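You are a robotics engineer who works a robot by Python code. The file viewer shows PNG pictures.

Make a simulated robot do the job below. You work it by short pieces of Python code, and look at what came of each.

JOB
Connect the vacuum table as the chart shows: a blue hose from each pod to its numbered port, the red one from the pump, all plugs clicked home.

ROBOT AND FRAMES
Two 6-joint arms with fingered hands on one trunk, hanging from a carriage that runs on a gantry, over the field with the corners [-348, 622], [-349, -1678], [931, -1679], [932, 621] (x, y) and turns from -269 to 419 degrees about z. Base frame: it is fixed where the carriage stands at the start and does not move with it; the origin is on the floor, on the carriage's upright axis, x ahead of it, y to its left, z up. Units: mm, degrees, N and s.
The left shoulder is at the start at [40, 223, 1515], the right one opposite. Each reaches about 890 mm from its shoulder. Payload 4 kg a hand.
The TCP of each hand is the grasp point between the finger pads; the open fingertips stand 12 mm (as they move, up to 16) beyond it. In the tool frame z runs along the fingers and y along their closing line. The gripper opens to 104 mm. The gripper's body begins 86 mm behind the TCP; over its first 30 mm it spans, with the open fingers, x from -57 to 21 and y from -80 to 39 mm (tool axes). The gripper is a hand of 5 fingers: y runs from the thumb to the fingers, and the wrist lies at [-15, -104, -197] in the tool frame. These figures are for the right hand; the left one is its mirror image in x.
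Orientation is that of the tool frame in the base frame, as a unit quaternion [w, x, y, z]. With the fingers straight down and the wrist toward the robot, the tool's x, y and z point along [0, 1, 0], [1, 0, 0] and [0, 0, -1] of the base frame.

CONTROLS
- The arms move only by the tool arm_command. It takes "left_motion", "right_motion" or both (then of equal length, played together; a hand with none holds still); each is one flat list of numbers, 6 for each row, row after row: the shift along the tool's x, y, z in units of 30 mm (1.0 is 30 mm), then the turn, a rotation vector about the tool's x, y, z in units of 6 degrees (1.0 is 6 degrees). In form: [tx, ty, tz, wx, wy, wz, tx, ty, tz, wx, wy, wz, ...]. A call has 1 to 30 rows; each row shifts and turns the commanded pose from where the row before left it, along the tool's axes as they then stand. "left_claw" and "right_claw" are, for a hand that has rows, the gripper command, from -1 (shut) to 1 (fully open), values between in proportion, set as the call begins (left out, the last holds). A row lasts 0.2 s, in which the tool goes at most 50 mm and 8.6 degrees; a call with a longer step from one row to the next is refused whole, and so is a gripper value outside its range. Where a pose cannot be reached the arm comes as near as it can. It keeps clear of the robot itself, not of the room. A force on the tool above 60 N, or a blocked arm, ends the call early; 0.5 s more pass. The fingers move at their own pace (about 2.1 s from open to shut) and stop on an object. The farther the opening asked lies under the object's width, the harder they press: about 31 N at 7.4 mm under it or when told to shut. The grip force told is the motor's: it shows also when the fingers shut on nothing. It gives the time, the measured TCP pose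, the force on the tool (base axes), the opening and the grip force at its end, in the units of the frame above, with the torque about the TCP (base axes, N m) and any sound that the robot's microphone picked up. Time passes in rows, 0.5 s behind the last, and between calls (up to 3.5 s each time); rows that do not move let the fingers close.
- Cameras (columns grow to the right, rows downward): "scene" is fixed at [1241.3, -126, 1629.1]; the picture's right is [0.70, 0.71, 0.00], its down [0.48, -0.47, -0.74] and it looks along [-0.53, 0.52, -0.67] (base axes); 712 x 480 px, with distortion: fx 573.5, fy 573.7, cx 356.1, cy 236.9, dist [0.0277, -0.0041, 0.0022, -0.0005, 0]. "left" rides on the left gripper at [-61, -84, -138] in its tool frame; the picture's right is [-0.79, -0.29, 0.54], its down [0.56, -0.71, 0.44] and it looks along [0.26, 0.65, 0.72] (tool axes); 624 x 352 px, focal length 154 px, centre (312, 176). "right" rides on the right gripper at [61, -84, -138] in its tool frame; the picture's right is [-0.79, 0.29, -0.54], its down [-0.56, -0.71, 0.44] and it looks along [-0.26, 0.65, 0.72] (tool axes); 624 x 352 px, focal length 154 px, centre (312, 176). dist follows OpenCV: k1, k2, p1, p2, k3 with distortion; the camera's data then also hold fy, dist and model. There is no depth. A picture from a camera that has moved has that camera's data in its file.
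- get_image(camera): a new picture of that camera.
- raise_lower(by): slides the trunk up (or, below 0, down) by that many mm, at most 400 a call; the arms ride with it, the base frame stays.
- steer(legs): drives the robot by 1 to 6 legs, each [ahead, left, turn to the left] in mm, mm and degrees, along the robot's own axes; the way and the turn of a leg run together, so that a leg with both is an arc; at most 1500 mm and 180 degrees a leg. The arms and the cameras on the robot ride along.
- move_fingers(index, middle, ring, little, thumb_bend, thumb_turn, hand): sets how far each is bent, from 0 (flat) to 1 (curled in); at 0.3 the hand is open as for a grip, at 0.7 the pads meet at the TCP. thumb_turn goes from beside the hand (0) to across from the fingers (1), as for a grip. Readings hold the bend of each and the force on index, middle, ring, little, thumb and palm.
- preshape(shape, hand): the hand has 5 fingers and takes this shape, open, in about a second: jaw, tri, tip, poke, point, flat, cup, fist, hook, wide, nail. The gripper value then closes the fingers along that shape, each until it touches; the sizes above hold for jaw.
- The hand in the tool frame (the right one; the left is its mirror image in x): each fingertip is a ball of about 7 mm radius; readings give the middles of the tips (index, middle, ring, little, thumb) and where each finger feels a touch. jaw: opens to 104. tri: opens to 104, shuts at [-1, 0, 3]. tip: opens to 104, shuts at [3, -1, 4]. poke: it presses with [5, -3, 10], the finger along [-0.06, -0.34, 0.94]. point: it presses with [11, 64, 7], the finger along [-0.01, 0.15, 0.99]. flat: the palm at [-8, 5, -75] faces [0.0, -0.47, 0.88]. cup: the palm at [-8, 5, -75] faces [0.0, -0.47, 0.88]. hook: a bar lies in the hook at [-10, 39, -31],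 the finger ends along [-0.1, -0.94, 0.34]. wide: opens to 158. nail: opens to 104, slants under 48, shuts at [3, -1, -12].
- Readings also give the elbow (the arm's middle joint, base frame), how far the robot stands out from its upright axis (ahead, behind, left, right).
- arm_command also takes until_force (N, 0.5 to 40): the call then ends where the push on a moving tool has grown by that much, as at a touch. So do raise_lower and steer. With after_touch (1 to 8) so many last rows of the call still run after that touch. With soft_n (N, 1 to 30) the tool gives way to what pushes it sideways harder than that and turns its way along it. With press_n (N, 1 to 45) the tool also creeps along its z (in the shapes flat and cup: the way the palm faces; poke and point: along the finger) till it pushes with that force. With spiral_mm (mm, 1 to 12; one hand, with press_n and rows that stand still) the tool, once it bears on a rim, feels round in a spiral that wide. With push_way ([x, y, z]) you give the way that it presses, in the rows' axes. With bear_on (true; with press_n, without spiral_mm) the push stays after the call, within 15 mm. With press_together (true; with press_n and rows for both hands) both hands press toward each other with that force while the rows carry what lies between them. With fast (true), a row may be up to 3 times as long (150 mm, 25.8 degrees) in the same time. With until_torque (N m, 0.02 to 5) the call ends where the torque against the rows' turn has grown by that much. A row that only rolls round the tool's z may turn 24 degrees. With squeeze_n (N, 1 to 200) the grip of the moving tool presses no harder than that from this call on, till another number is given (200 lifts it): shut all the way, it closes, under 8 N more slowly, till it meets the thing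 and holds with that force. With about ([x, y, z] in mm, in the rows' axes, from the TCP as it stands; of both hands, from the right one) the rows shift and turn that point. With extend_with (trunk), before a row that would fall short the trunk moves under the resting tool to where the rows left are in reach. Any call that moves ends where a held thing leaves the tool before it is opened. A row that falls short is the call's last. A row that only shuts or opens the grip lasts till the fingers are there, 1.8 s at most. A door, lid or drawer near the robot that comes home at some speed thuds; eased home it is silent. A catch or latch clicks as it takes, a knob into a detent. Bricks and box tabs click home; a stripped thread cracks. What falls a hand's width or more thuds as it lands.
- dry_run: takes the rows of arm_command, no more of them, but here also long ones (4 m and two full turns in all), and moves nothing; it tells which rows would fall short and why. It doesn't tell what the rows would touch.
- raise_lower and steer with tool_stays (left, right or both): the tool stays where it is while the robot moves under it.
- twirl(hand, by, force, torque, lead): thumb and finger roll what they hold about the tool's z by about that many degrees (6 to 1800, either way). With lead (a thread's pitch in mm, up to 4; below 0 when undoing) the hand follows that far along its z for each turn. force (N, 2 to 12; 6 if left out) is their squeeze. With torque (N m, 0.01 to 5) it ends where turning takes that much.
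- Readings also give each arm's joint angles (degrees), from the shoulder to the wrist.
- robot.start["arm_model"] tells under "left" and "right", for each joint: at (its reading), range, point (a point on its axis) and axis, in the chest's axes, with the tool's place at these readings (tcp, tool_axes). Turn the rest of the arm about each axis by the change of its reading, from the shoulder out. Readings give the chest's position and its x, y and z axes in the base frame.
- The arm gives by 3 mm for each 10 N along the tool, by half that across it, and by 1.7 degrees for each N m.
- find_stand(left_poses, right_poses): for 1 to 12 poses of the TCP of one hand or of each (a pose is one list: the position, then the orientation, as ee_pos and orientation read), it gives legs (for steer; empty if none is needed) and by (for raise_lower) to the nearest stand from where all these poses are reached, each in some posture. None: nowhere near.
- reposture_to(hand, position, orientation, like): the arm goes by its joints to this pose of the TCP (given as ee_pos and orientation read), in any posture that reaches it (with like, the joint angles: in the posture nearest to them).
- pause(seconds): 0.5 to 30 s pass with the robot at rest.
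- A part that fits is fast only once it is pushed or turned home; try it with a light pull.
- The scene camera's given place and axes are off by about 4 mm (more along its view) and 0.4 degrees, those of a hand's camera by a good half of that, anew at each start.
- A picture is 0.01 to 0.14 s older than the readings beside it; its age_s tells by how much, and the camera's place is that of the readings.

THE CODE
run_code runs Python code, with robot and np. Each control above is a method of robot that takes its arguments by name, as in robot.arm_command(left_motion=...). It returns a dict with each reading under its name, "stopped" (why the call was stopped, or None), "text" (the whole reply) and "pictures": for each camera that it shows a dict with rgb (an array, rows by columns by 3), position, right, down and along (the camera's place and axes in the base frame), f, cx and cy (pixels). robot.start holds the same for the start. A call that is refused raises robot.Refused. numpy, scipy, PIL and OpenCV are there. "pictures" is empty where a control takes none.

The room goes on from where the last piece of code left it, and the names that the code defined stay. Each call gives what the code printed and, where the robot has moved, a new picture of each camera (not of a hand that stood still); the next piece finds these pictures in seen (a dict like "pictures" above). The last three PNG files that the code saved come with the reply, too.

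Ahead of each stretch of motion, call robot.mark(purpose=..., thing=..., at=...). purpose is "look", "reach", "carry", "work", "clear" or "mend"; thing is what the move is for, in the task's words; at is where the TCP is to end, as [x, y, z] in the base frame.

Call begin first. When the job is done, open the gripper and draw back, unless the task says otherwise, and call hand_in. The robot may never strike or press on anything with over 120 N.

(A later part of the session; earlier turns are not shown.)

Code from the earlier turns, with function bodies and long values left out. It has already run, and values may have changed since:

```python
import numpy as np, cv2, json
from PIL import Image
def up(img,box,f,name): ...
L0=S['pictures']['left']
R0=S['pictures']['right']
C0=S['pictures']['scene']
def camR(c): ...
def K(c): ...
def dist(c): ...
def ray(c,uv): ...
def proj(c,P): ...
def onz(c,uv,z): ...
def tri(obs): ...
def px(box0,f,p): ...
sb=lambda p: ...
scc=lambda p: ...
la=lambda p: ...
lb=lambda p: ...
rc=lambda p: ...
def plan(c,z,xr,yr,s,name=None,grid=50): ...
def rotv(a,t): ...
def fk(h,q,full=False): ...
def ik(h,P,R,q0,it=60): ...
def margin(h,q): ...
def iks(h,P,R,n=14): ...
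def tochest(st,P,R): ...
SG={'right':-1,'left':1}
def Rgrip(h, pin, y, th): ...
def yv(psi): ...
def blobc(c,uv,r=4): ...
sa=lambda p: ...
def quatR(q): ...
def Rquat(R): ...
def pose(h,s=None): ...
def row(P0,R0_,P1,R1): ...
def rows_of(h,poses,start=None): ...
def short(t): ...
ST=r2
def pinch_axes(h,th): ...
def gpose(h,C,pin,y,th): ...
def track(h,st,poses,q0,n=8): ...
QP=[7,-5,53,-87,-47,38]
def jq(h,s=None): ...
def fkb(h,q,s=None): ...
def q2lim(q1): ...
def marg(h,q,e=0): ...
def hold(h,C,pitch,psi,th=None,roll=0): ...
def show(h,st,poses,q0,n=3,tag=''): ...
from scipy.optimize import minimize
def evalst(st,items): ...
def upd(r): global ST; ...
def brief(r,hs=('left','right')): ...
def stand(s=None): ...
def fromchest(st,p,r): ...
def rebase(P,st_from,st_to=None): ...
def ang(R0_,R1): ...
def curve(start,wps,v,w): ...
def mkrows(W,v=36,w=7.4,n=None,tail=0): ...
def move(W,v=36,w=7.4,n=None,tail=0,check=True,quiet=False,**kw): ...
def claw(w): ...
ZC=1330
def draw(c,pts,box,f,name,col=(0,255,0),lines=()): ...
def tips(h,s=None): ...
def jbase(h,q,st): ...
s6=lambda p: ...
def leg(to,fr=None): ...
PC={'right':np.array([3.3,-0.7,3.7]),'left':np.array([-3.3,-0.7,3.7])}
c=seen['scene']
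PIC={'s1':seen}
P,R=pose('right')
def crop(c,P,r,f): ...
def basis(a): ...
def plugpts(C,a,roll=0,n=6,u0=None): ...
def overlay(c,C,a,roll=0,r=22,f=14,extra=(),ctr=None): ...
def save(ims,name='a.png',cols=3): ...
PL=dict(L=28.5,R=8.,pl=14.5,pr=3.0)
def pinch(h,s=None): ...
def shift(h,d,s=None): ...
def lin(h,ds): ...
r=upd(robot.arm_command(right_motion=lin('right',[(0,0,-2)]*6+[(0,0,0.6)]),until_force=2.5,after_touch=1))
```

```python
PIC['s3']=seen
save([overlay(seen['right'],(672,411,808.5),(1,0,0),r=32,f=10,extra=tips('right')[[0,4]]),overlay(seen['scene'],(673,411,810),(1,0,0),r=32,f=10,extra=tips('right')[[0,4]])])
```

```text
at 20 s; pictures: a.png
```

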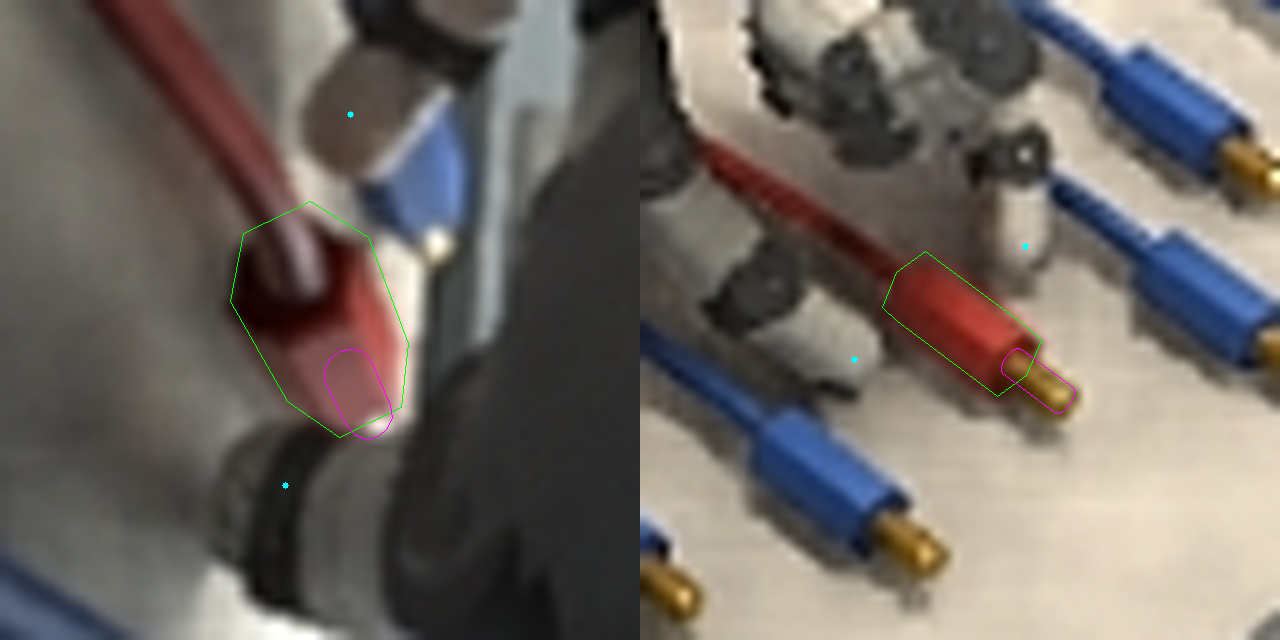

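```python
robot.mark(purpose='reach',thing='red hose plug',at=[668,411,814])
r=upd(robot.arm_command(right_motion=lin('right',[(3.5,-1.2,0.5)]+[(0,0,0)]*5),right_claw=-1));brief(r,['right']);print(pinch('right'),r['right_fingertips'],r['right_bend'])
```

```text
t 21.7 stopped: stopped in row 6 (right hand): the held thing left the tool; the commanded pose is now the measured one | base [378.0, -204.1, 91.7] chest [378.3, -203.3, 1330.2]
  right pos [669.2, 410.4, 814.0] F [0.3, -0.4, 0.6] M [0.0, -0.03, -0.02] w 2.5 grip 0.1 ff [0.0, 0.0, 0.1, 0.1, 0.0, 0.0] q [ 24.7  -8.2  42.  -82.  -51.8  45.8]
   > right joints allow a turn about the tool's z of: [30.0, -100.0]
   > stopped in row 6 (right hand): the held thing left the tool; the commanded pose is now the measured one
[669.7 410.4 809. ] [[4.8, -3.7, 1.1], [-9.4, -4.0, -47.0], [-26.2, -7.0, -56.2], [-42.1, -10.1, -62.1], [-3.9, 2.3, -0.9]] [0.73, 0.93, 0.95, 0.96, 0.77, 1.0]
at 22 s; pictures: scene, right
```

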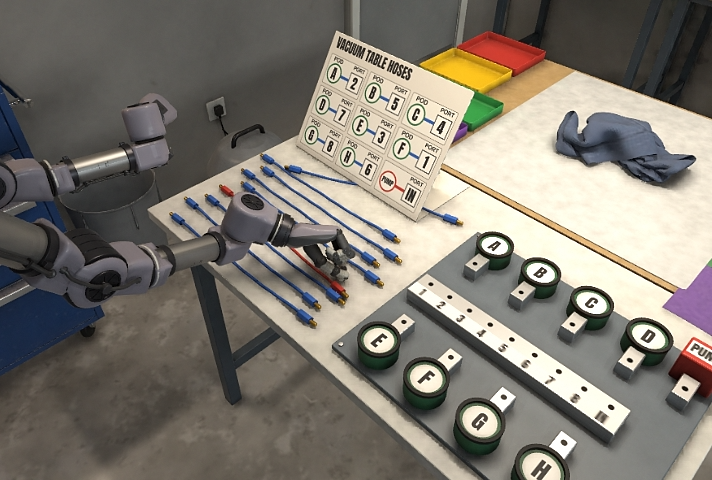

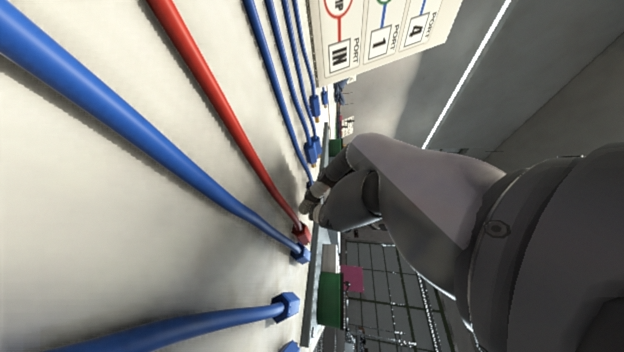

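```python
PIC['s4']=seen
save([overlay(seen['right'],(672,411,808.5),(1,0,0),r=32,f=10,extra=tips('right')[[0,4]]),overlay(seen['scene'],(673,411,810),(1,0,0),r=32,f=10,extra=tips('right')[[0,4]])])
print(tips('right')[[0,4]])
```

```text
[[666.3 407.8 809.2]
 [671.4 411.8 817.8]]
at 22 s; pictures: a.png
```

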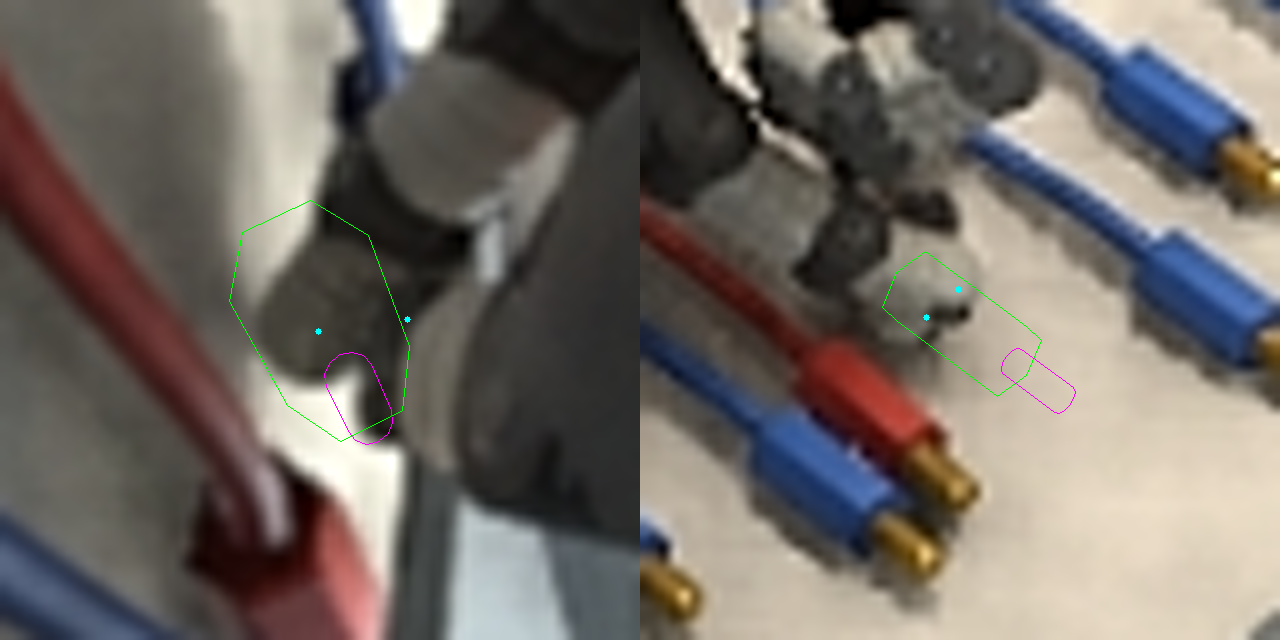

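```python
robot.mark(purpose='mend',thing='red hose plug',at=[669,411,895])
move({'right':[shift('right',(0,0,80))]},v=30,right_claw=claw(30),squeeze_n=8)
print(ST['right_fingertips'],ST['right_bend'])
r=upd(robot.move_fingers(thumb_turn=0.94,hand='right'));brief(r,['right']);print(r['right_fingertips'],r['right_bend'])
```

```text
t 23.0 stopped: None | base [378.0, -204.1, 91.7] chest [378.4, -203.2, 1330.2]
  right pos [668.4, 410.3, 894.8] F [-1.0, -0.3, 0.0] M [0.02, -0.02, 0.01] w 30.2 grip 0.1 ff [0.0, 0.1, 0.0, 0.0, 0.1, 0.1] q [ 22.  -11.   61.3 -72.8 -56.7  26.1]
   > right joints allow a turn about the tool's z of: [50.0, -110.0]
[[6.3, 20.9, 4.2], [-9.4, -4.0, -47.0], [-26.2, -7.0, -56.2], [-42.1, -10.1, -62.1], [0.1, -23.3, 3.2]] [0.59, 0.93, 0.95, 0.96, 0.59, 1.0]
t 23.8 stopped: None | base [378.0, -204.1, 91.7] chest [378.4, -203.2, 1330.3]
  right pos [668.3, 410.3, 894.7] F [0.8, -0.3, -0.5] M [0.0, -0.01, 0.0] w 30.6 grip 0.1 ff [0.0, 0.0, 0.0, 0.0, 0.0, 0.0] q [ 22.  -11.   61.1 -73.  -56.8  26.3]
[[6.3, 20.9, 4.2], [-9.4, -4.0, -47.0], [-26.2, -7.0, -56.2], [-42.1, -10.1, -62.1], [7.8, -23.4, 3.3]] [0.59, 0.93, 0.95, 0.96, 0.58, 0.95]
at 24 s; pictures: scene, right
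```

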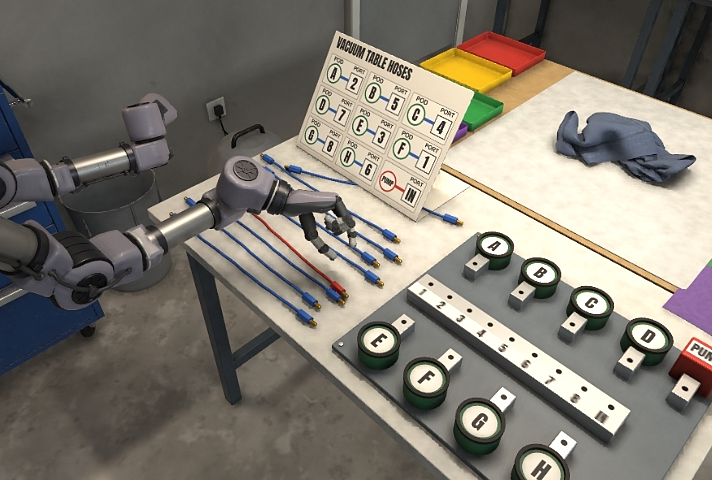

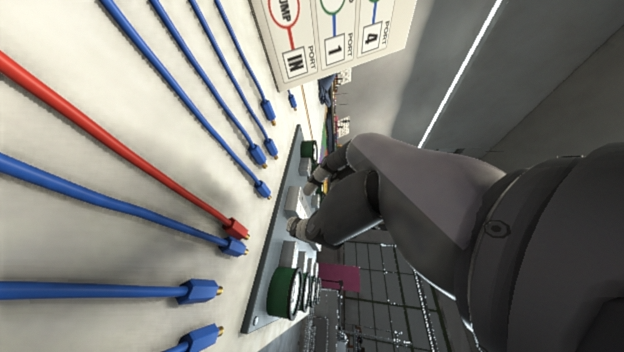

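```python
PC={'right':np.array([6.5,-0.7,3.7]),'left':np.array([-6.5,-0.7,3.7])};SK=0.
S2=(515,-214,86,ZC)
show('left',S2,[hold('left',(271,410,880),0,90),hold('left',(271,410,809),0,90),hold('left',(275,410,840),0,90),hold('left',(300,410,880),90,85)],QP)
robot.mark(purpose='reach',thing='red hose plug',at=[271,410,885])
r=upd(robot.move_fingers(thumb_turn=0.95,hand='left'));print(r['left_fingertips'],r['left_bend'])
brief(upd(robot.steer(legs=[leg(S2)])));print(stand(),pinch('left'))
```

```text
left (515, -214, 86, 1330) min margin 1.3 first [ 23.3 -12.7  61.6 -66.  -58.   11.8] last [ 23.1  17.9  74.4  58.3 -63.    1.4]
[[-7.0, 20.6, 4.6], [9.9, -3.5, -46.6], [25.6, -6.6, -55.2], [41.8, -10.6, -60.9], [-7.1, -24.0, 3.9]] [0.59, 0.93, 0.95, 0.96, 0.59, 0.96]
t 26.3 stopped: None | base [508.3, -213.9, 85.9] chest [514.7, -215.5, 1330.1]
  left pos [226.4, 391.5, 884.0] F [0.3, 0.4, 0.0] M [0.01, 0.02, 0.01] w 29.7 grip 0.1 ff [0.0, 0.0, 0.0, 0.0, 0.0, 0.0] q [ 21.2  -9.2  61.  -72.7 -61.1  29.7]
  right pos [863.8, 368.5, 893.3] F [0.3, 0.8, -0.5] M [0.03, 0.0, -0.02] w 30.6 grip 0.1 ff [0.1, 0.0, 0.0, 0.0, 0.0, 0.1] q [ 22.  -11.   61.1 -73.  -56.8  26.3]
(514.7, -215.5, 85.9343854506059, 1330.1) [228.  392.3 876.7]
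at 26 s; pictures: scene, right, left
```

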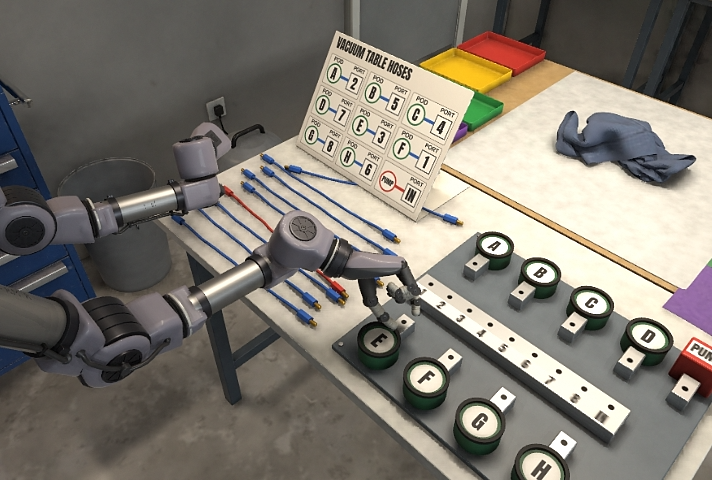

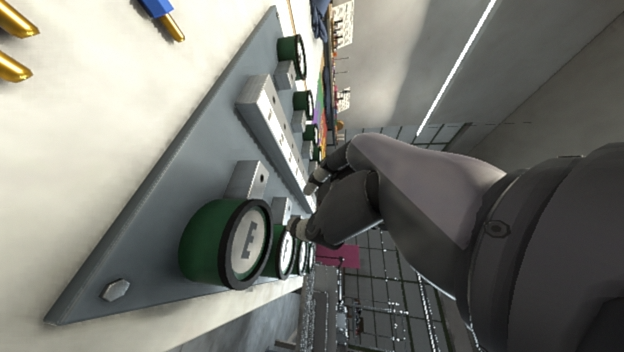

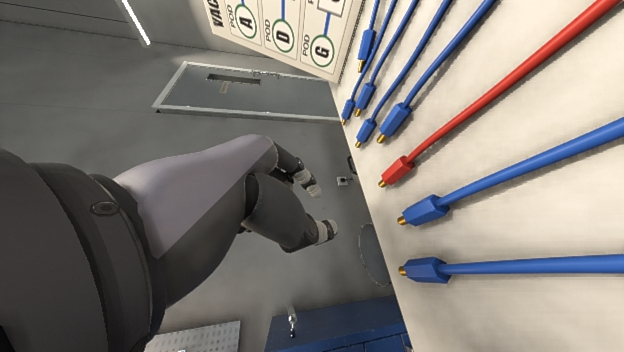

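```python
PIC['s5']=seen
def scores(rgb):
    a=rgb.astype(float);r,g,b=a[...,0],a[...,1],a[...,2];mx=a.max(2)
    sg=lambda x:1/(1+np.exp(-x))
    blue=sg(((b-r)/(mx+25)-0.24)*18)
    red=sg(((r-np.maximum(g,b))/(mx+25)-0.29)*18)
    gold=sg(((np.minimum(r,g*1.3)-b)/(mx+25)-0.27)*18)*sg((g/(r+1)-0.55)*20)
    return dict(blue=blue,red=red*(1-gold),gold=gold)
def fproj(c,P):
    if '_R' not in c: c['_R']=camR(c)
    Q=(np.atleast_2d(P)-c['position'])@c['_R'];x=Q[:,0]/Q[:,2];y=Q[:,1]/Q[:,2]
    if 'dist' in c:
        d=c['dist'];r2=x*x+y*y;k=1+d[0]*r2+d[1]*r2*r2
        x,y=x*k+2*d[2]*x*y+d[3]*(r2+2*x*x),y*k+d[2]*(r2+2*y*y)+2*d[3]*x*y
    return np.stack([x*c['f']+c['cx'],y*c.get('fy',c['f'])+c['cy']],1)
SS=6
class View:
    def __init__(s,c,C,col,occ=(),r=None,wt=1.):
        s.c=c;uv=fproj(c,C)[0];d=(np.array(C)-c['position'])@camR(c)[:,2]
        s.r=r=r or int(np.clip(c['f']/d*48,24,60));s.o=np.round(uv).astype(int)-r;s.wt=wt
        im=cv2.copyMakeBorder(c['rgb'],200,200,200,200,cv2.BORDER_REPLICATE)[s.o[1]+200:s.o[1]+200+2*r,s.o[0]+200:s.o[0]+200+2*r]
        im=cv2.resize(im,None,fx=SS,fy=SS,interpolation=cv2.INTER_LINEAR);sc_=scores(im)
        s.w=np.ones(im.shape[:2])
        for pts in occ: s.w*=1-s.mask(pts)
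        s.b=(2*sc_[col]-1)*s.w;s.g=(2*sc_['gold']-1)*s.w
    def mask(s,P):
        m=np.zeros((2*s.r*SS,)*2,np.uint8);p=((fproj(s.c,P)-s.o+.5)*SS-.5)*16
        cv2.fillConvexPoly(m,cv2.convexHull(np.clip(p,-3e4,3e4).astype(np.int32)),255,cv2.LINE_AA,4);return m/255.
    def score(s,C,a,roll):
        b,p=plugpts(C,a,roll);mb=s.mask(b);mp=s.mask(p)
        if (s.c['position']-C)@a>PL['L']/2: mb=mb*(1-mp)
        else: mp=mp*(1-mb)
        return s.wt*((mb*s.b).sum()+1.5*(mp*s.g).sum())/SS**2
def nm(f,x0,step,it=400):
    x0=np.array(x0,float);sim=np.vstack([x0,x0+np.diag(step)])
    return minimize(f,x0,method='Nelder-Mead',options=dict(initial_simplex=sim,xatol=0.03,fatol=0.03,maxfev=it))
def fit_table(cams,C,yaw,col,z=808.,rng_=6):
    vs=[View(c,np.array([C[0],C[1],z]),col) for c in cams]
    f=lambda x:-sum(v.score(np.array([x[0],x[1],z]),yv(x[2]),0) for v in vs)
    g=[(C[0]+dx,C[1]+dy,yaw) for dx in(-rng_,0,rng_) for dy in(-rng_,0,rng_)];x=min(g,key=f)
    o=nm(f,x,[3,3,4]);o=nm(f,o.x,[1,1,2]);return np.array([o.x[0],o.x[1],z]),o.x[2],-o.fun
ims=[]
for C,col in [((266,410),'red'),((277,366),'blue'),((253,327),'blue'),((296,454),'blue')]:
    for z in (807,810):
        Cf,yw,s_=fit_table([seen['left']],C,180,col,z);print(C,Cf,round(yw,1),round(s_))
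    ims.append(overlay(seen['left'],Cf,yv(yw),r=36,f=6))
Cf,yw,s_=fit_table([seen['scene']],(266,410),180,'red',810);print('scene',Cf,yw);ims.append(overlay(seen['scene'],Cf,yv(yw),r=18,f=12))
ims.append(crop(seen['scene'],pinch('right'),36,6)[0])
for P in tips('right'):
    o=crop(seen['scene'],pinch('right'),36,6)[1];cv2.circle(ims[-1],tuple(int(x) for x in (proj(seen['scene'],P)-o+.5)*6),3,(0,255,255),-1)
save(ims)
```

```text
(266, 410) [273.5 408.5 807. ] 179.6 509
(266, 410) [276.5 406.5 810. ] 178.8 524
(277, 366) [280.2 364.4 807. ] 180.0 868
(277, 366) [283.  363.6 810. ] 179.9 882
(253, 327) [255.8 324.  807. ] 179.8 890
(253, 327) [259.1 324.3 810. ] 180.4 887
(296, 454) [298.5 454.1 807. ] 180.1 553
(296, 454) [300.9 450.9 810. ] 179.8 556
scene [277.3 410.  810. ] 171.11892273183173
at 26 s; pictures: a.png
```

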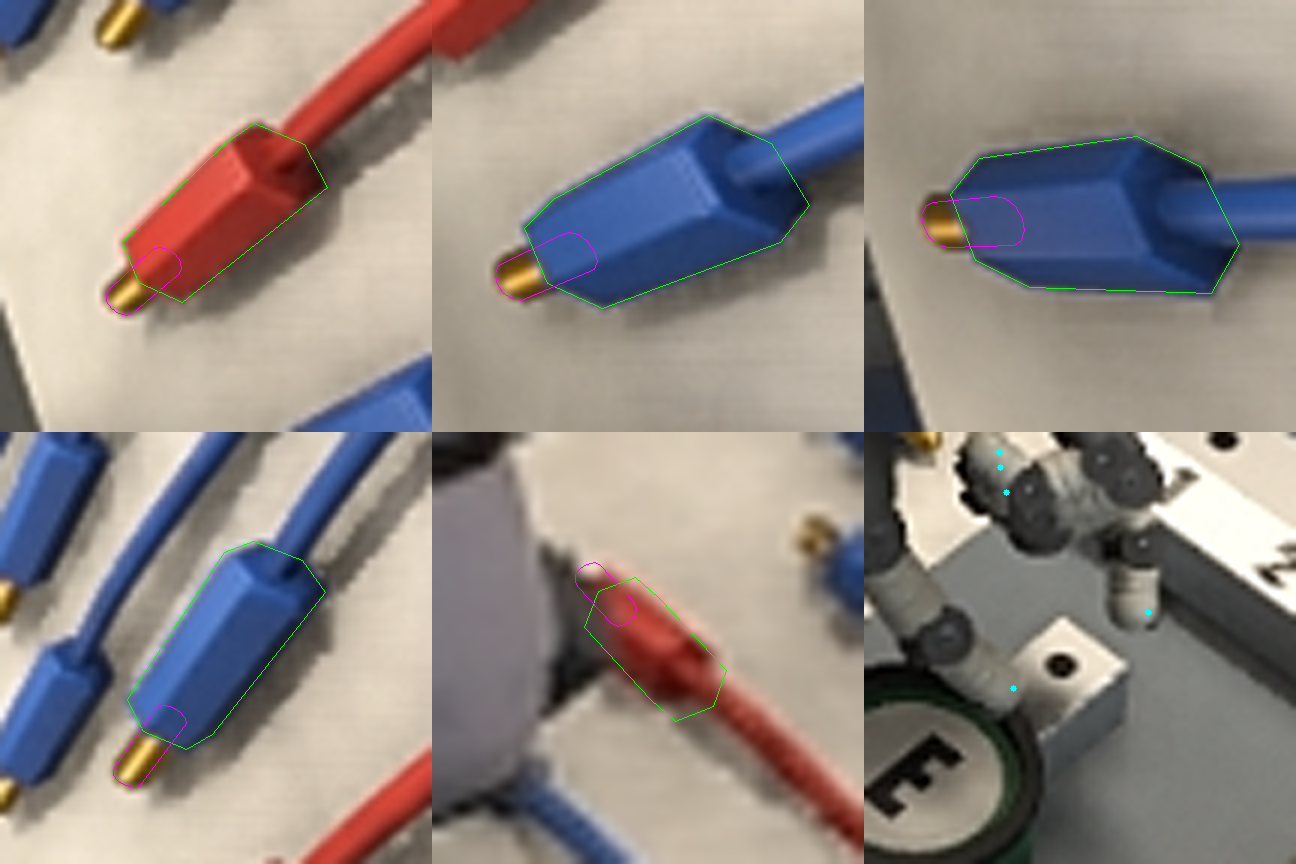

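```python
robot.mark(purpose='reach',thing='red hose plug',at=[279,407,814])
move({'left':[hold('left',(272,407,848),0,90),hold('left',(279,407,817),0,90)]},v=24)
print(pinch('left'))
r=upd(robot.arm_command(left_motion=lin('left',[(0,0,-2)]*6+[(0,0,0.6)]),until_force=2.,after_touch=1));brief(r,['left']);print(pinch('left'),tips('left')[[0,4]])
```

```text
t 27.8 stopped: None | base [508.8, -214.0, 85.9] chest [514.5, -215.5, 1330.1]
  left pos [274.6, 407.4, 824.6] F [-0.7, 0.2, -0.3] M [-0.01, 0.01, -0.01] w 29.7 grip 0.0 ff [0.0, 0.0, 0.0, 0.0, 0.1, 0.0] q [ 24.3 -11.1  47.3 -73.3 -52.6  26.8]
   > left joints allow a turn about the tool's z of: [90.0, -40.0]
[276.2 406.7 817.3]
t 30.1 stopped: None | base [508.8, -214.0, 85.9] chest [514.6, -215.4, 1330.0]
  left pos [275.7, 407.2, 817.3] F [0.5, 0.7, 0.4] M [0.04, 0.0, -0.01] w 30.2 grip 0.1 ff [0.0, 0.0, 0.1, 0.1, 0.0, 0.1] q [ 24.8 -10.9  45.4 -74.  -52.1  28.5]
   > left joints allow a turn about the tool's z of: [80.0, -30.0]
   > a touch in row 6; it went on from row 7
[277.3 406.5 810. ] [[277.  427.8 809. ]
 [278.9 383.4 808.6]]
at 30 s; pictures: scene, left
```

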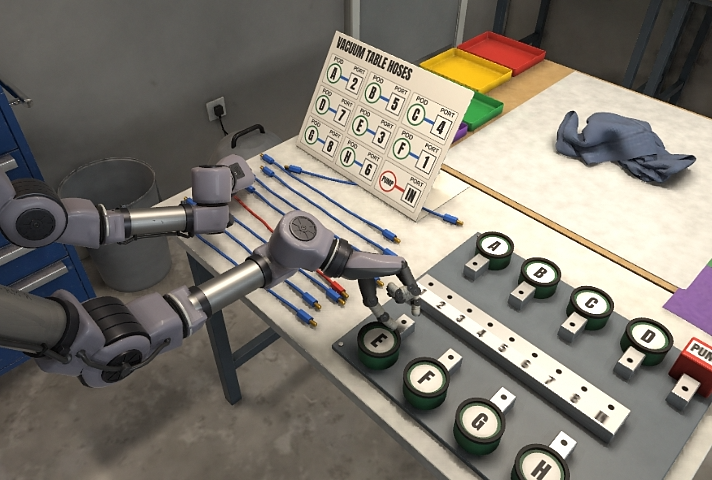

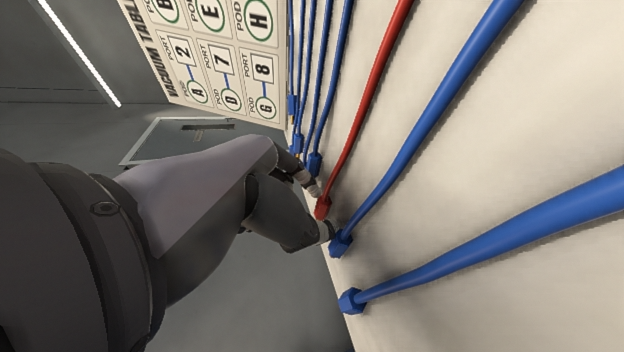

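```python
PIC['s6']=seen
def sphere(C,r): 
    t=np.array([[np.cos(a)*np.cos(b),np.sin(a)*np.cos(b),np.sin(b)] for a in np.arange(8)*np.pi/4 for b in (-1.1,-.55,0,.55,1.1)]+[[0,0,1],[0,0,-1]]);return np.array(C)+r*t
def occl(h,s=None):
    s=s or ST;P,R=pose(h,s);ft=np.array(s[h+'_fingertips']);m=np.array([-SG[h],1,1])
    i,t=ft[0],ft[4]
    segs=[(i,7.5,i+m*[1,12,-14],8),(i+m*[1,12,-14],8,i+m*[2,20,-38],10),(t,8,t+m*[0,-8,-19],10),(t+m*[0,-8,-19],10,t+m*[-1,-17,-55],14)]
    return [np.vstack([sphere(P+R@a,ra),sphere(P+R@b,rb)]) for a,ra,b,rb in segs]
for z in (807,808.5,810):
    Cf,yw,s_=fit_table([seen['left']],(276,407),180,'red',z,3);print(Cf,yw,s_)
Cf,yw,s_=fit_table([seen['left']],(276,407),180,'red',808.5,3)
save([overlay(seen['left'],Cf,yv(yw),r=32,f=10,extra=tips('left')[[0,4]]),overlay(seen['scene'],(271,410,810),(-1,0,0),r=32,f=10,extra=tips('left')[[0,4]])])
```

```text
[270.2 409.9 807. ] 178.53852351440028 242.97185502367358
[274.  407.8 808.5] 177.1176696544735 239.63711891558413
[277.8 405.6 810. ] 175.8500739070688 233.898367770051
at 30 s; pictures: a.png
```

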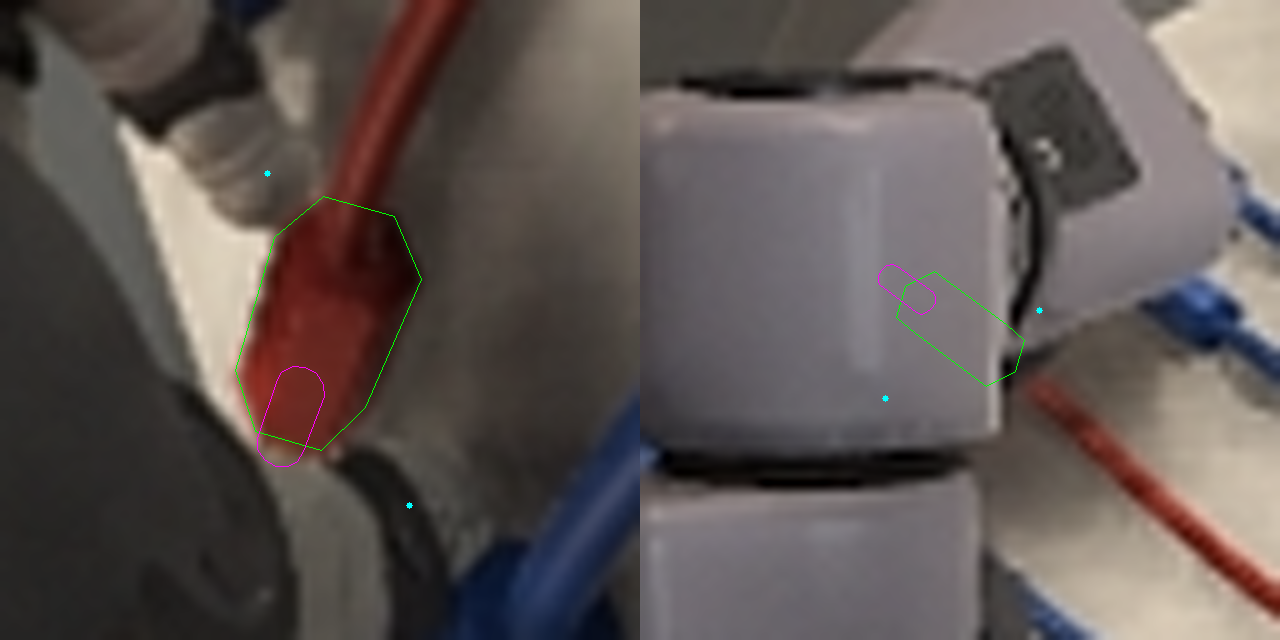

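```python
robot.mark(purpose='reach',thing='red hose plug',at=[277,408,817])
r=upd(robot.arm_command(left_motion=lin('left',[(1.3,1.2,0)]),squeeze_n=10))
r=upd(robot.move_fingers(index=0.67,thumb_bend=0.67,hand='left'));brief(r,['left']);print(r['left_fingertips'],r['left_bend'],tips('left')[[0,4]])
c=robot.get_image(camera='left')['pictures']['left']
save([overlay(c,(275.6,407,809.1),(-1,0,0),r=32,f=10,extra=tips('left')[[0,4]])])
```

```text
t 32.0 stopped: None | base [508.8, -214.0, 85.9] chest [514.6, -215.4, 1330.1]
  left pos [278.6, 409.4, 817.6] F [0.2, -0.3, 0.1] M [0.01, 0.04, -0.03] w 12.7 grip 1.4 ff [1.4, 0.1, 0.0, 0.0, 1.1, 0.0] q [ 25.2 -10.9  44.8 -74.3 -52.1  28.9]
   > left_touch: [[-8.6, 9.0, 5.9], -, -, -, [-9.2, -7.0, 5.9]]
[[-5.7, 15.0, 6.0], [9.9, -3.5, -46.6], [25.6, -6.6, -55.2], [41.8, -10.6, -60.9], [-6.1, -12.9, 3.2]] [0.63, 0.93, 0.95, 0.96, 0.66, 0.98] [[278.  424.4 809.4]
 [280.3 396.5 810.9]]
at 32 s; pictures: scene, left, a.png
```

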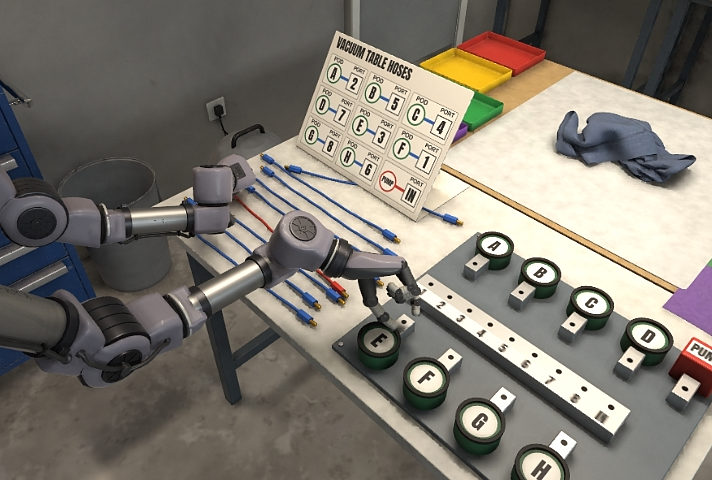

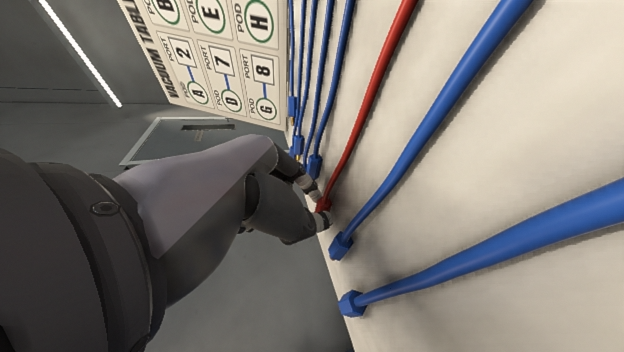

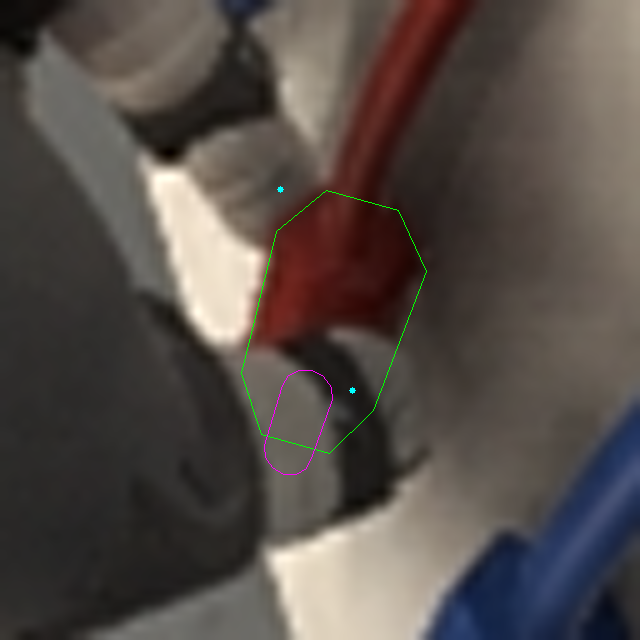

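```python
def fing(h,r=None):
    r=r or ST;ft=np.array(r[h+'_fingertips']);print(h,'tips',ft[0],ft[4],'bend',r[h+'_bend'],'ff',r[h+'_finger forces'],'w',r[h+'_gripper_width'],'grip',r[h+'_grasp_force'],[l for l in r['text'].split('\n') if l.startswith(h+'_touch')])
r=upd(robot.pause(seconds=0.5));fing('left');print(r['left_contact_force'],r['left_ee_pos'])
```

```text
left tips [-7.3 14.2  4.6] [ -5.8 -12.6   4. ] bend [0.63, 0.93, 0.95, 0.96, 0.67, 0.97] ff [3.6, 0.1, 0.0, 0.0, 3.4, 0.1] w 11.5 grip 3.3 ['left_touch: [[-7.6, 9.1, 7.3], -, -, -, [-9.2, -6.8, 6.1]]']
[1.6, 0.3, 2.5] [278.9, 409.7, 818.1]
at 32 s; pictures: scene
```

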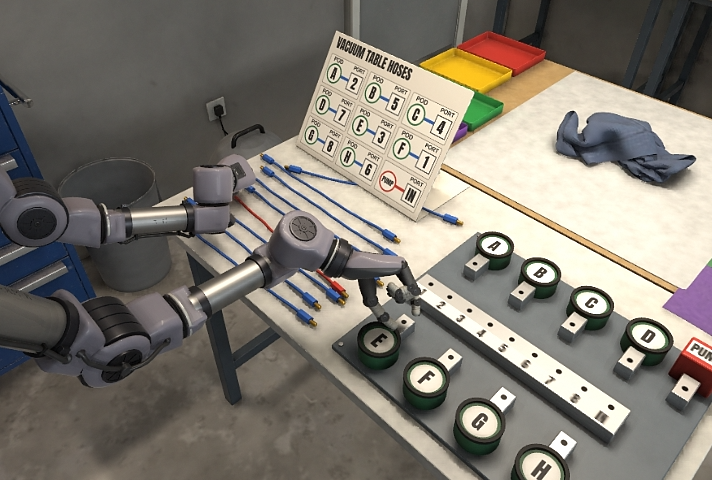

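```python
robot.mark(purpose='mend',thing='red hose plug',at=[279,409,815])
r=upd(robot.move_fingers(index=0.61,thumb_bend=0.61,hand='left'));fing('left');print(r['left_ee_pos'],r['left_contact_force'])
r=upd(robot.arm_command(left_motion=lin('left',[(0,-0.5,-2.5),(0,0,0),(0,0,0)])));fing('left');print(r['left_ee_pos'],r['left_contact_force'],tips('left')[[0,4]])
```

```text
left tips [-6.3 20.1  5. ] [ -6.3 -20.4   3.3] bend [0.59, 0.93, 0.95, 0.96, 0.61, 0.96] ff [0.0, 0.0, 0.0, 0.1, 0.0, 0.0] w 26.4 grip 0.0 []
[277.5, 410.4, 818.5] [-0.6, -0.4, -0.8]
left tips [-7.2 21.1  5. ] [ -6.3 -20.4   3.3] bend [0.59, 0.93, 0.95, 0.96, 0.6, 0.96] ff [2.8, 0.0, 0.1, 0.0, 0.1, 0.0] w 26.7 grip 1.3 ['left_touch: [[-11.2, 22.0, 13.0], -, -, -, -]']
[278.1, 409.2, 817.1] [-0.3, -1.3, 2.8] [[279.2 430.3 808.5]
 [279.8 388.8 810.1]]
at 34 s; pictures: scene, left
```

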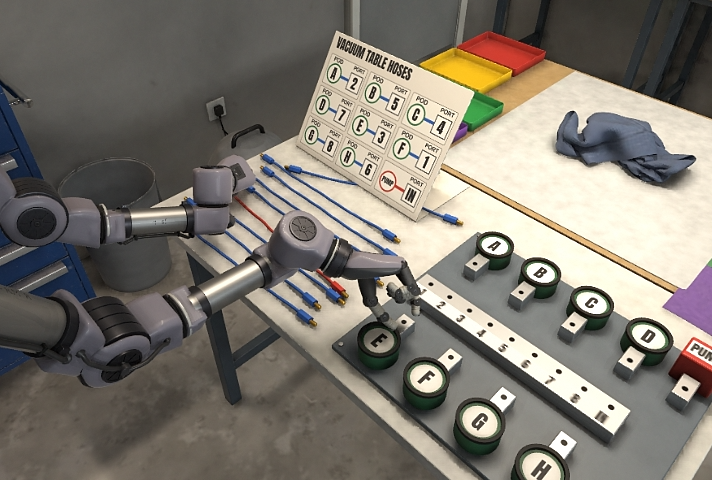

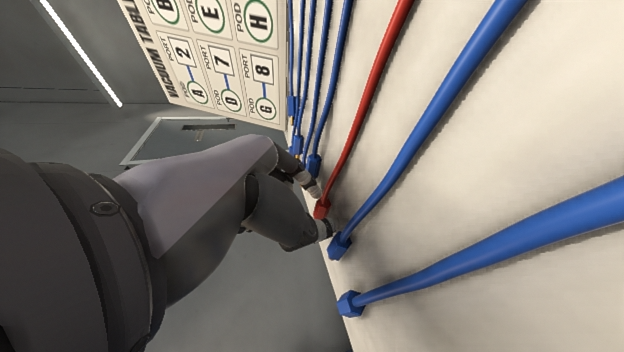

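```python
robot.mark(purpose='reach',thing='red hose plug',at=[278,409,817])
r=upd(robot.move_fingers(index=0.70,thumb_bend=0.70,thumb_turn=0.935,hand='left'));fing('left');print(r['left_ee_pos'],r['left_contact_force'])
r=upd(robot.pause(seconds=0.6));fing('left');print(r['left_ee_pos'],r['left_contact_force'])
c=robot.get_image(camera='left')['pictures']['left']
save([overlay(c,(275.6,407,809.1),(-1,0,0),r=32,f=10,extra=tips('left')[[0,4]])])
```

```text
left tips [-6.3 18.1  3.6] [ -7.  -17.5   5. ] bend [0.62, 0.93, 0.95, 0.96, 0.68, 0.96] ff [0.1, 0.0, 0.1, 0.0, 6.1, 0.0] w 20.3 grip 3.6 ['left_touch: [-, -, -, -, [-11.8, -22.2, 14.9]]']
[276.4, 409.2, 817.7] [-1.2, -1.8, 7.0]
left tips [-6.3 18.1  3.6] [ -7.  -17.5   5. ] bend [0.62, 0.93, 0.95, 0.96, 0.68, 0.96] ff [0.0, 0.0, 0.1, 0.1, 5.5, 0.0] w 20.2 grip 2.8 ['left_touch: [-, -, -, -, [-11.0, -21.6, 13.4]]']
[276.4, 409.1, 817.6] [-1.0, -2.2, 5.5]
at 36 s; pictures: scene, left, a.png
```

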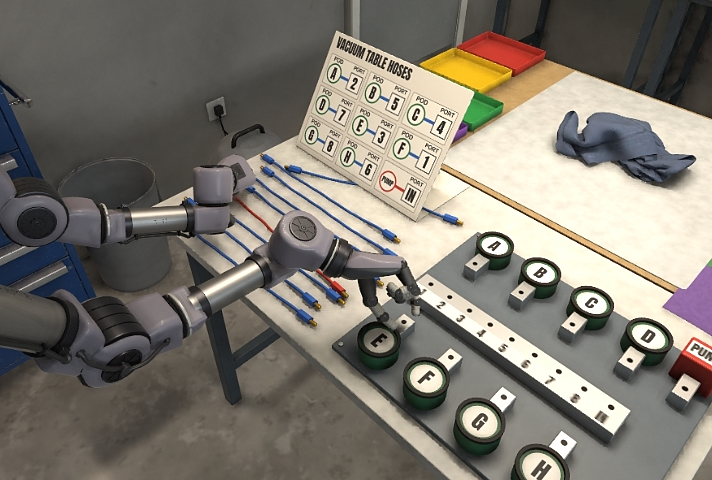

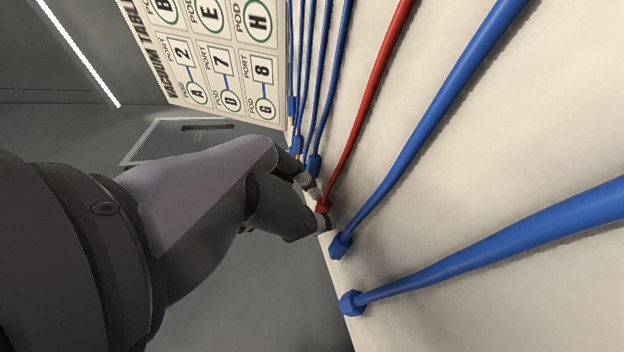

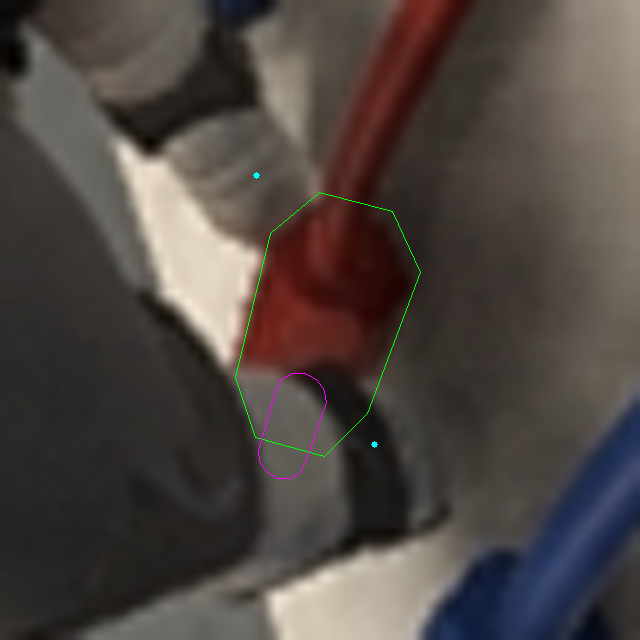

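```python
robot.mark(purpose='mend',thing='red hose plug',at=[278,409,818])
r=upd(robot.arm_command(left_motion=lin('left',[(0.8,0,1.8)])));fing('left');print(r['left_ee_pos'],r['left_contact_force'])
r=upd(robot.move_fingers(index=0.70,thumb_bend=0.70,thumb_turn=0.943,hand='left'));fing('left');print(r['left_ee_pos'],r['left_contact_force'])
r=upd(robot.pause(seconds=0.6));fing('left');print(r['left_ee_pos'],r['left_contact_force'])
c=robot.get_image(camera='left')['pictures']['left']
save([overlay(c,(275.6,407,809.1),(-1,0,0),r=32,f=10,extra=tips('left')[[0,4]])])
```

```text
left tips [-6.3 18.1  3.6] [ -8.7 -14.7   4.5] bend [0.62, 0.93, 0.95, 0.96, 0.69, 0.96] ff [0.0, 0.1, 0.0, 0.0, 2.6, 0.0] w 18.3 grip 1.1 ['left_touch: [-, -, -, -, [-12.1, -19.7, 13.5]]']
[278.3, 409.3, 818.3] [1.1, -1.6, 2.7]
left tips [-7.9 17.3  7.2] [ -5.4 -10.7   4.4] bend [0.59, 0.93, 0.95, 0.96, 0.7, 0.99] ff [2.2, 0.0, 0.1, 0.0, 1.1, 0.0] w 13.0 grip 2.0 ['left_touch: [[-8.4, 16.0, 11.0], -, -, -, [-5.0, -2.5, 2.4]]']
[278.6, 409.1, 818.3] [-0.4, 0.0, 0.4]
left tips [-7.1 18.7  7.6] [-10.2  -8.7   3.5] bend [0.58, 0.93, 0.95, 0.96, 0.71, 0.95] ff [2.1, 0.0, 0.0, 0.0, 6.0, 0.0] w 11.6 grip 3.8 ['left_touch: [[-7.4, 14.0, 6.4], -, -, -, [-11.5, -7.3, 7.9]]']
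[279.0, 408.9, 818.9] [-0.5, -1.4, 4.5]
at 40 s; pictures: scene, left, a.png
```

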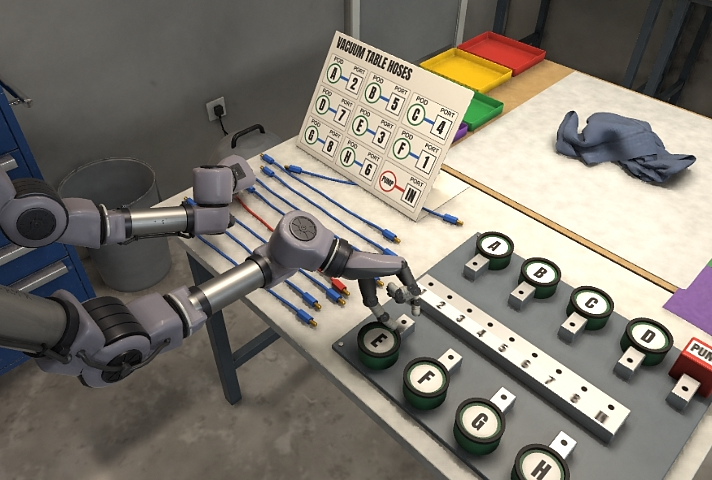

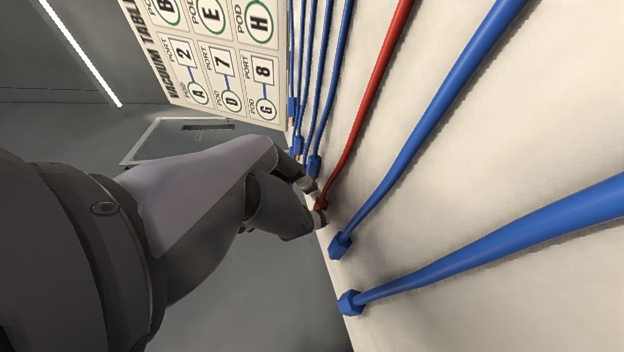

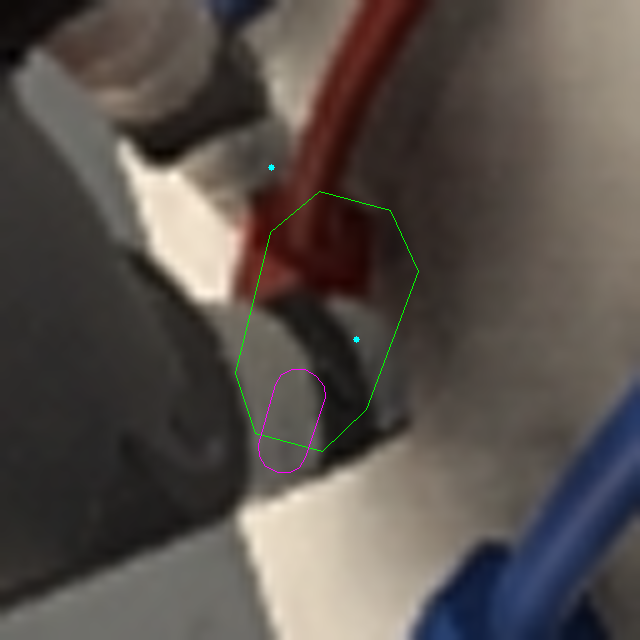

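```python
robot.mark(purpose='carry',thing='red hose',at=[281,410,844])
r=upd(robot.arm_command(left_motion=lin('left',[(0,0,3),(0,0,6),(1,0,8),(1,0,8),(0,0,0)])));fing('left');print(r['stopped'],r['left_ee_pos'],r['left_contact_force'])
c=r['pictures']['left']
save([overlay(c,pinch('left')+[-4,2,0],(-1,0,0),r=32,f=10,extra=tips('left')[[0,4]])])
```

```text
left tips [-7.1 18.7  7.6] [-5.1 -7.1  3.5] bend [0.58, 0.93, 0.95, 0.96, 0.71, 0.99] ff [2.3, 0.0, 0.0, 0.0, 2.2, 0.1] w 11.6 grip 2.1 ['left_touch: [[-6.1, 12.8, 6.2], -, -, -, [-5.7, -0.8, 3.7]]']
None [281.0, 409.3, 840.2] [0.7, 0.5, 0.6]
Traceback (most recent call last):
  File "code36", line 4, in <module>
    c=r['pictures']['left']
      ~~~~~~~~~~~~~^^^^^^^^
KeyError: 'left'
at 42 s; pictures: scene, left
```

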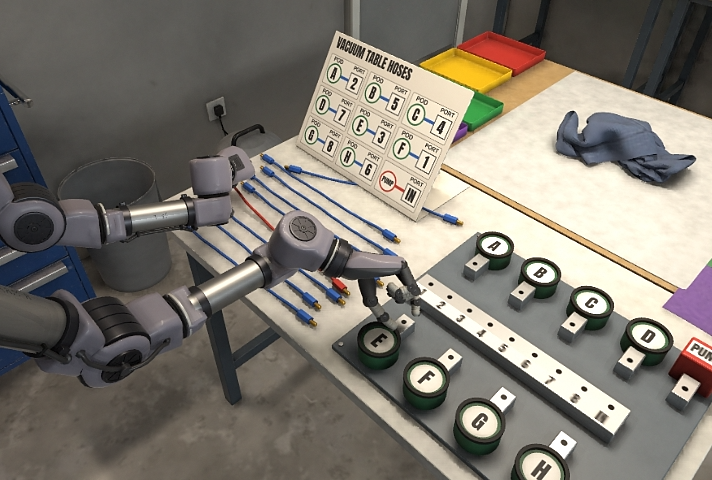

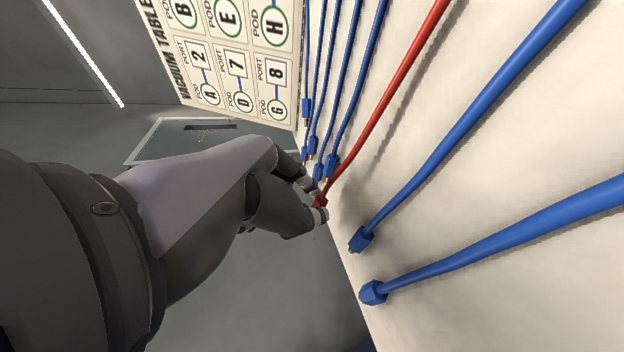

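```python
def img(*names): return {n:robot.get_image(camera=n)['pictures'][n] for n in names}
im0=overlay(seen['left'],pinch('left')+[-4,6,0],(-1,0,0),r=32,f=10,extra=tips('left')[[0,4]])
robot.mark(purpose='reach',thing='red hose plug',at=[281,409,840])
r=upd(robot.arm_command(left_motion=lin('left',[(0,0,0)]),squeeze_n=25));fing('left')
r=upd(robot.move_fingers(index=0.68,thumb_bend=0.71,hand='left'));fing('left')
r=upd(robot.pause(seconds=0.5));fing('left')
c=img('left')['left']
save([im0,overlay(c,pinch('left')+[-4,6,0],(-1,0,0),r=32,f=10,extra=tips('left')[[0,4]])])
```

```text
left tips [-6.8 16.7  6.3] [ -8.6 -12.3   4.2] bend [0.6, 0.93, 0.95, 0.96, 0.68, 0.95] ff [0.6, 0.1, 0.0, 0.0, 0.7, 0.0] w 12.9 grip 1.2 ['left_touch: [[-6.9, 9.6, 5.7], -, -, -, [-9.5, -4.1, 3.3]]']
left tips [-6.8 17.6  5.2] [-12.7  -8.6   2.9] bend [0.6, 0.93, 0.95, 0.96, 0.72, 0.93] ff [2.7, 0.0, 0.0, 0.0, 2.7, 0.0] w 11.1 grip 2.9 ['left_touch: [[-8.3, 13.3, 5.6], -, -, -, [-11.3, -1.1, 2.6]]']
left tips [-6.9 16.5  6.6] [-12.7  -8.6   2.9] bend [0.6, 0.93, 0.95, 0.96, 0.72, 0.93] ff [2.7, 0.1, 0.1, 0.0, 2.7, 0.0] w 11.1 grip 2.6 ['left_touch: [[-8.0, 13.2, 6.1], -, -, -, [-10.6, -1.9, 3.1]]']
at 44 s; pictures: scene, a.png
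```

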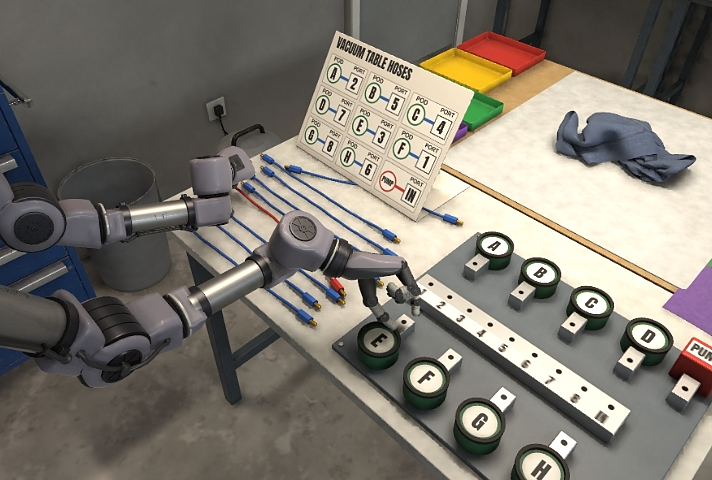

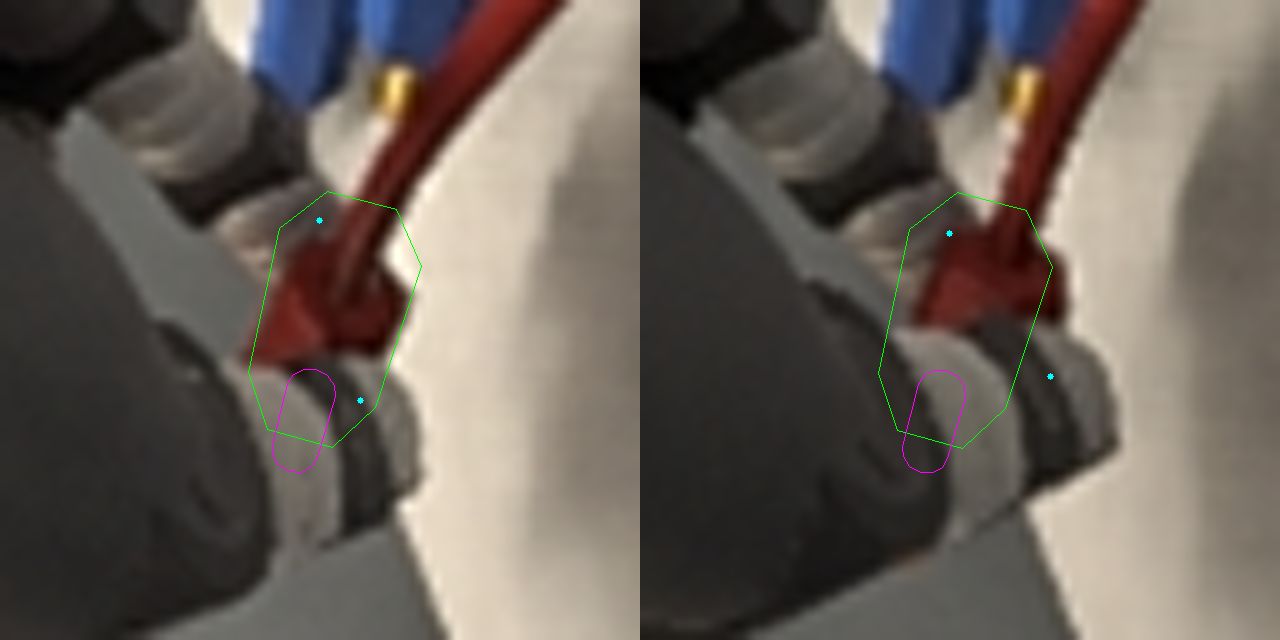

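```python
r=upd(robot.move_fingers(index=0.80,thumb_bend=0.70,thumb_turn=0.96,hand='left'));fing('left')
r=upd(robot.pause(seconds=0.5));fing('left')
c=img('left')['left']
save([overlay(c,pinch('left')+[-4,3,0],(-1,0,0),r=32,f=10,extra=tips('left')[[0,4]])])
```

```text
left tips [-6.1  8.7  4.7] [ -9.7 -15.6   5.4] bend [0.68, 0.93, 0.95, 0.96, 0.7, 0.94] ff [7.5, 0.0, 0.1, 0.1, 7.5, 0.1] w 10.4 grip 7.7 ['left_touch: [[-8.1, 5.6, 3.5], -, -, -, [-7.8, -10.1, 5.7]]']
left tips [-6.9 14.4  6.1] [ 3.4 -6.9  2.5] bend [0.62, 0.93, 0.95, 0.96, 0.7, 1.0] ff [12.2, 0.0, 0.0, 0.0, 12.1, 0.0] w 9.1 grip 11.8 ['left_touch: [[-4.4, 10.9, 5.5], -, -, -, [1.1, -3.0, 3.6]]']
at 46 s; pictures: scene, a.png
```

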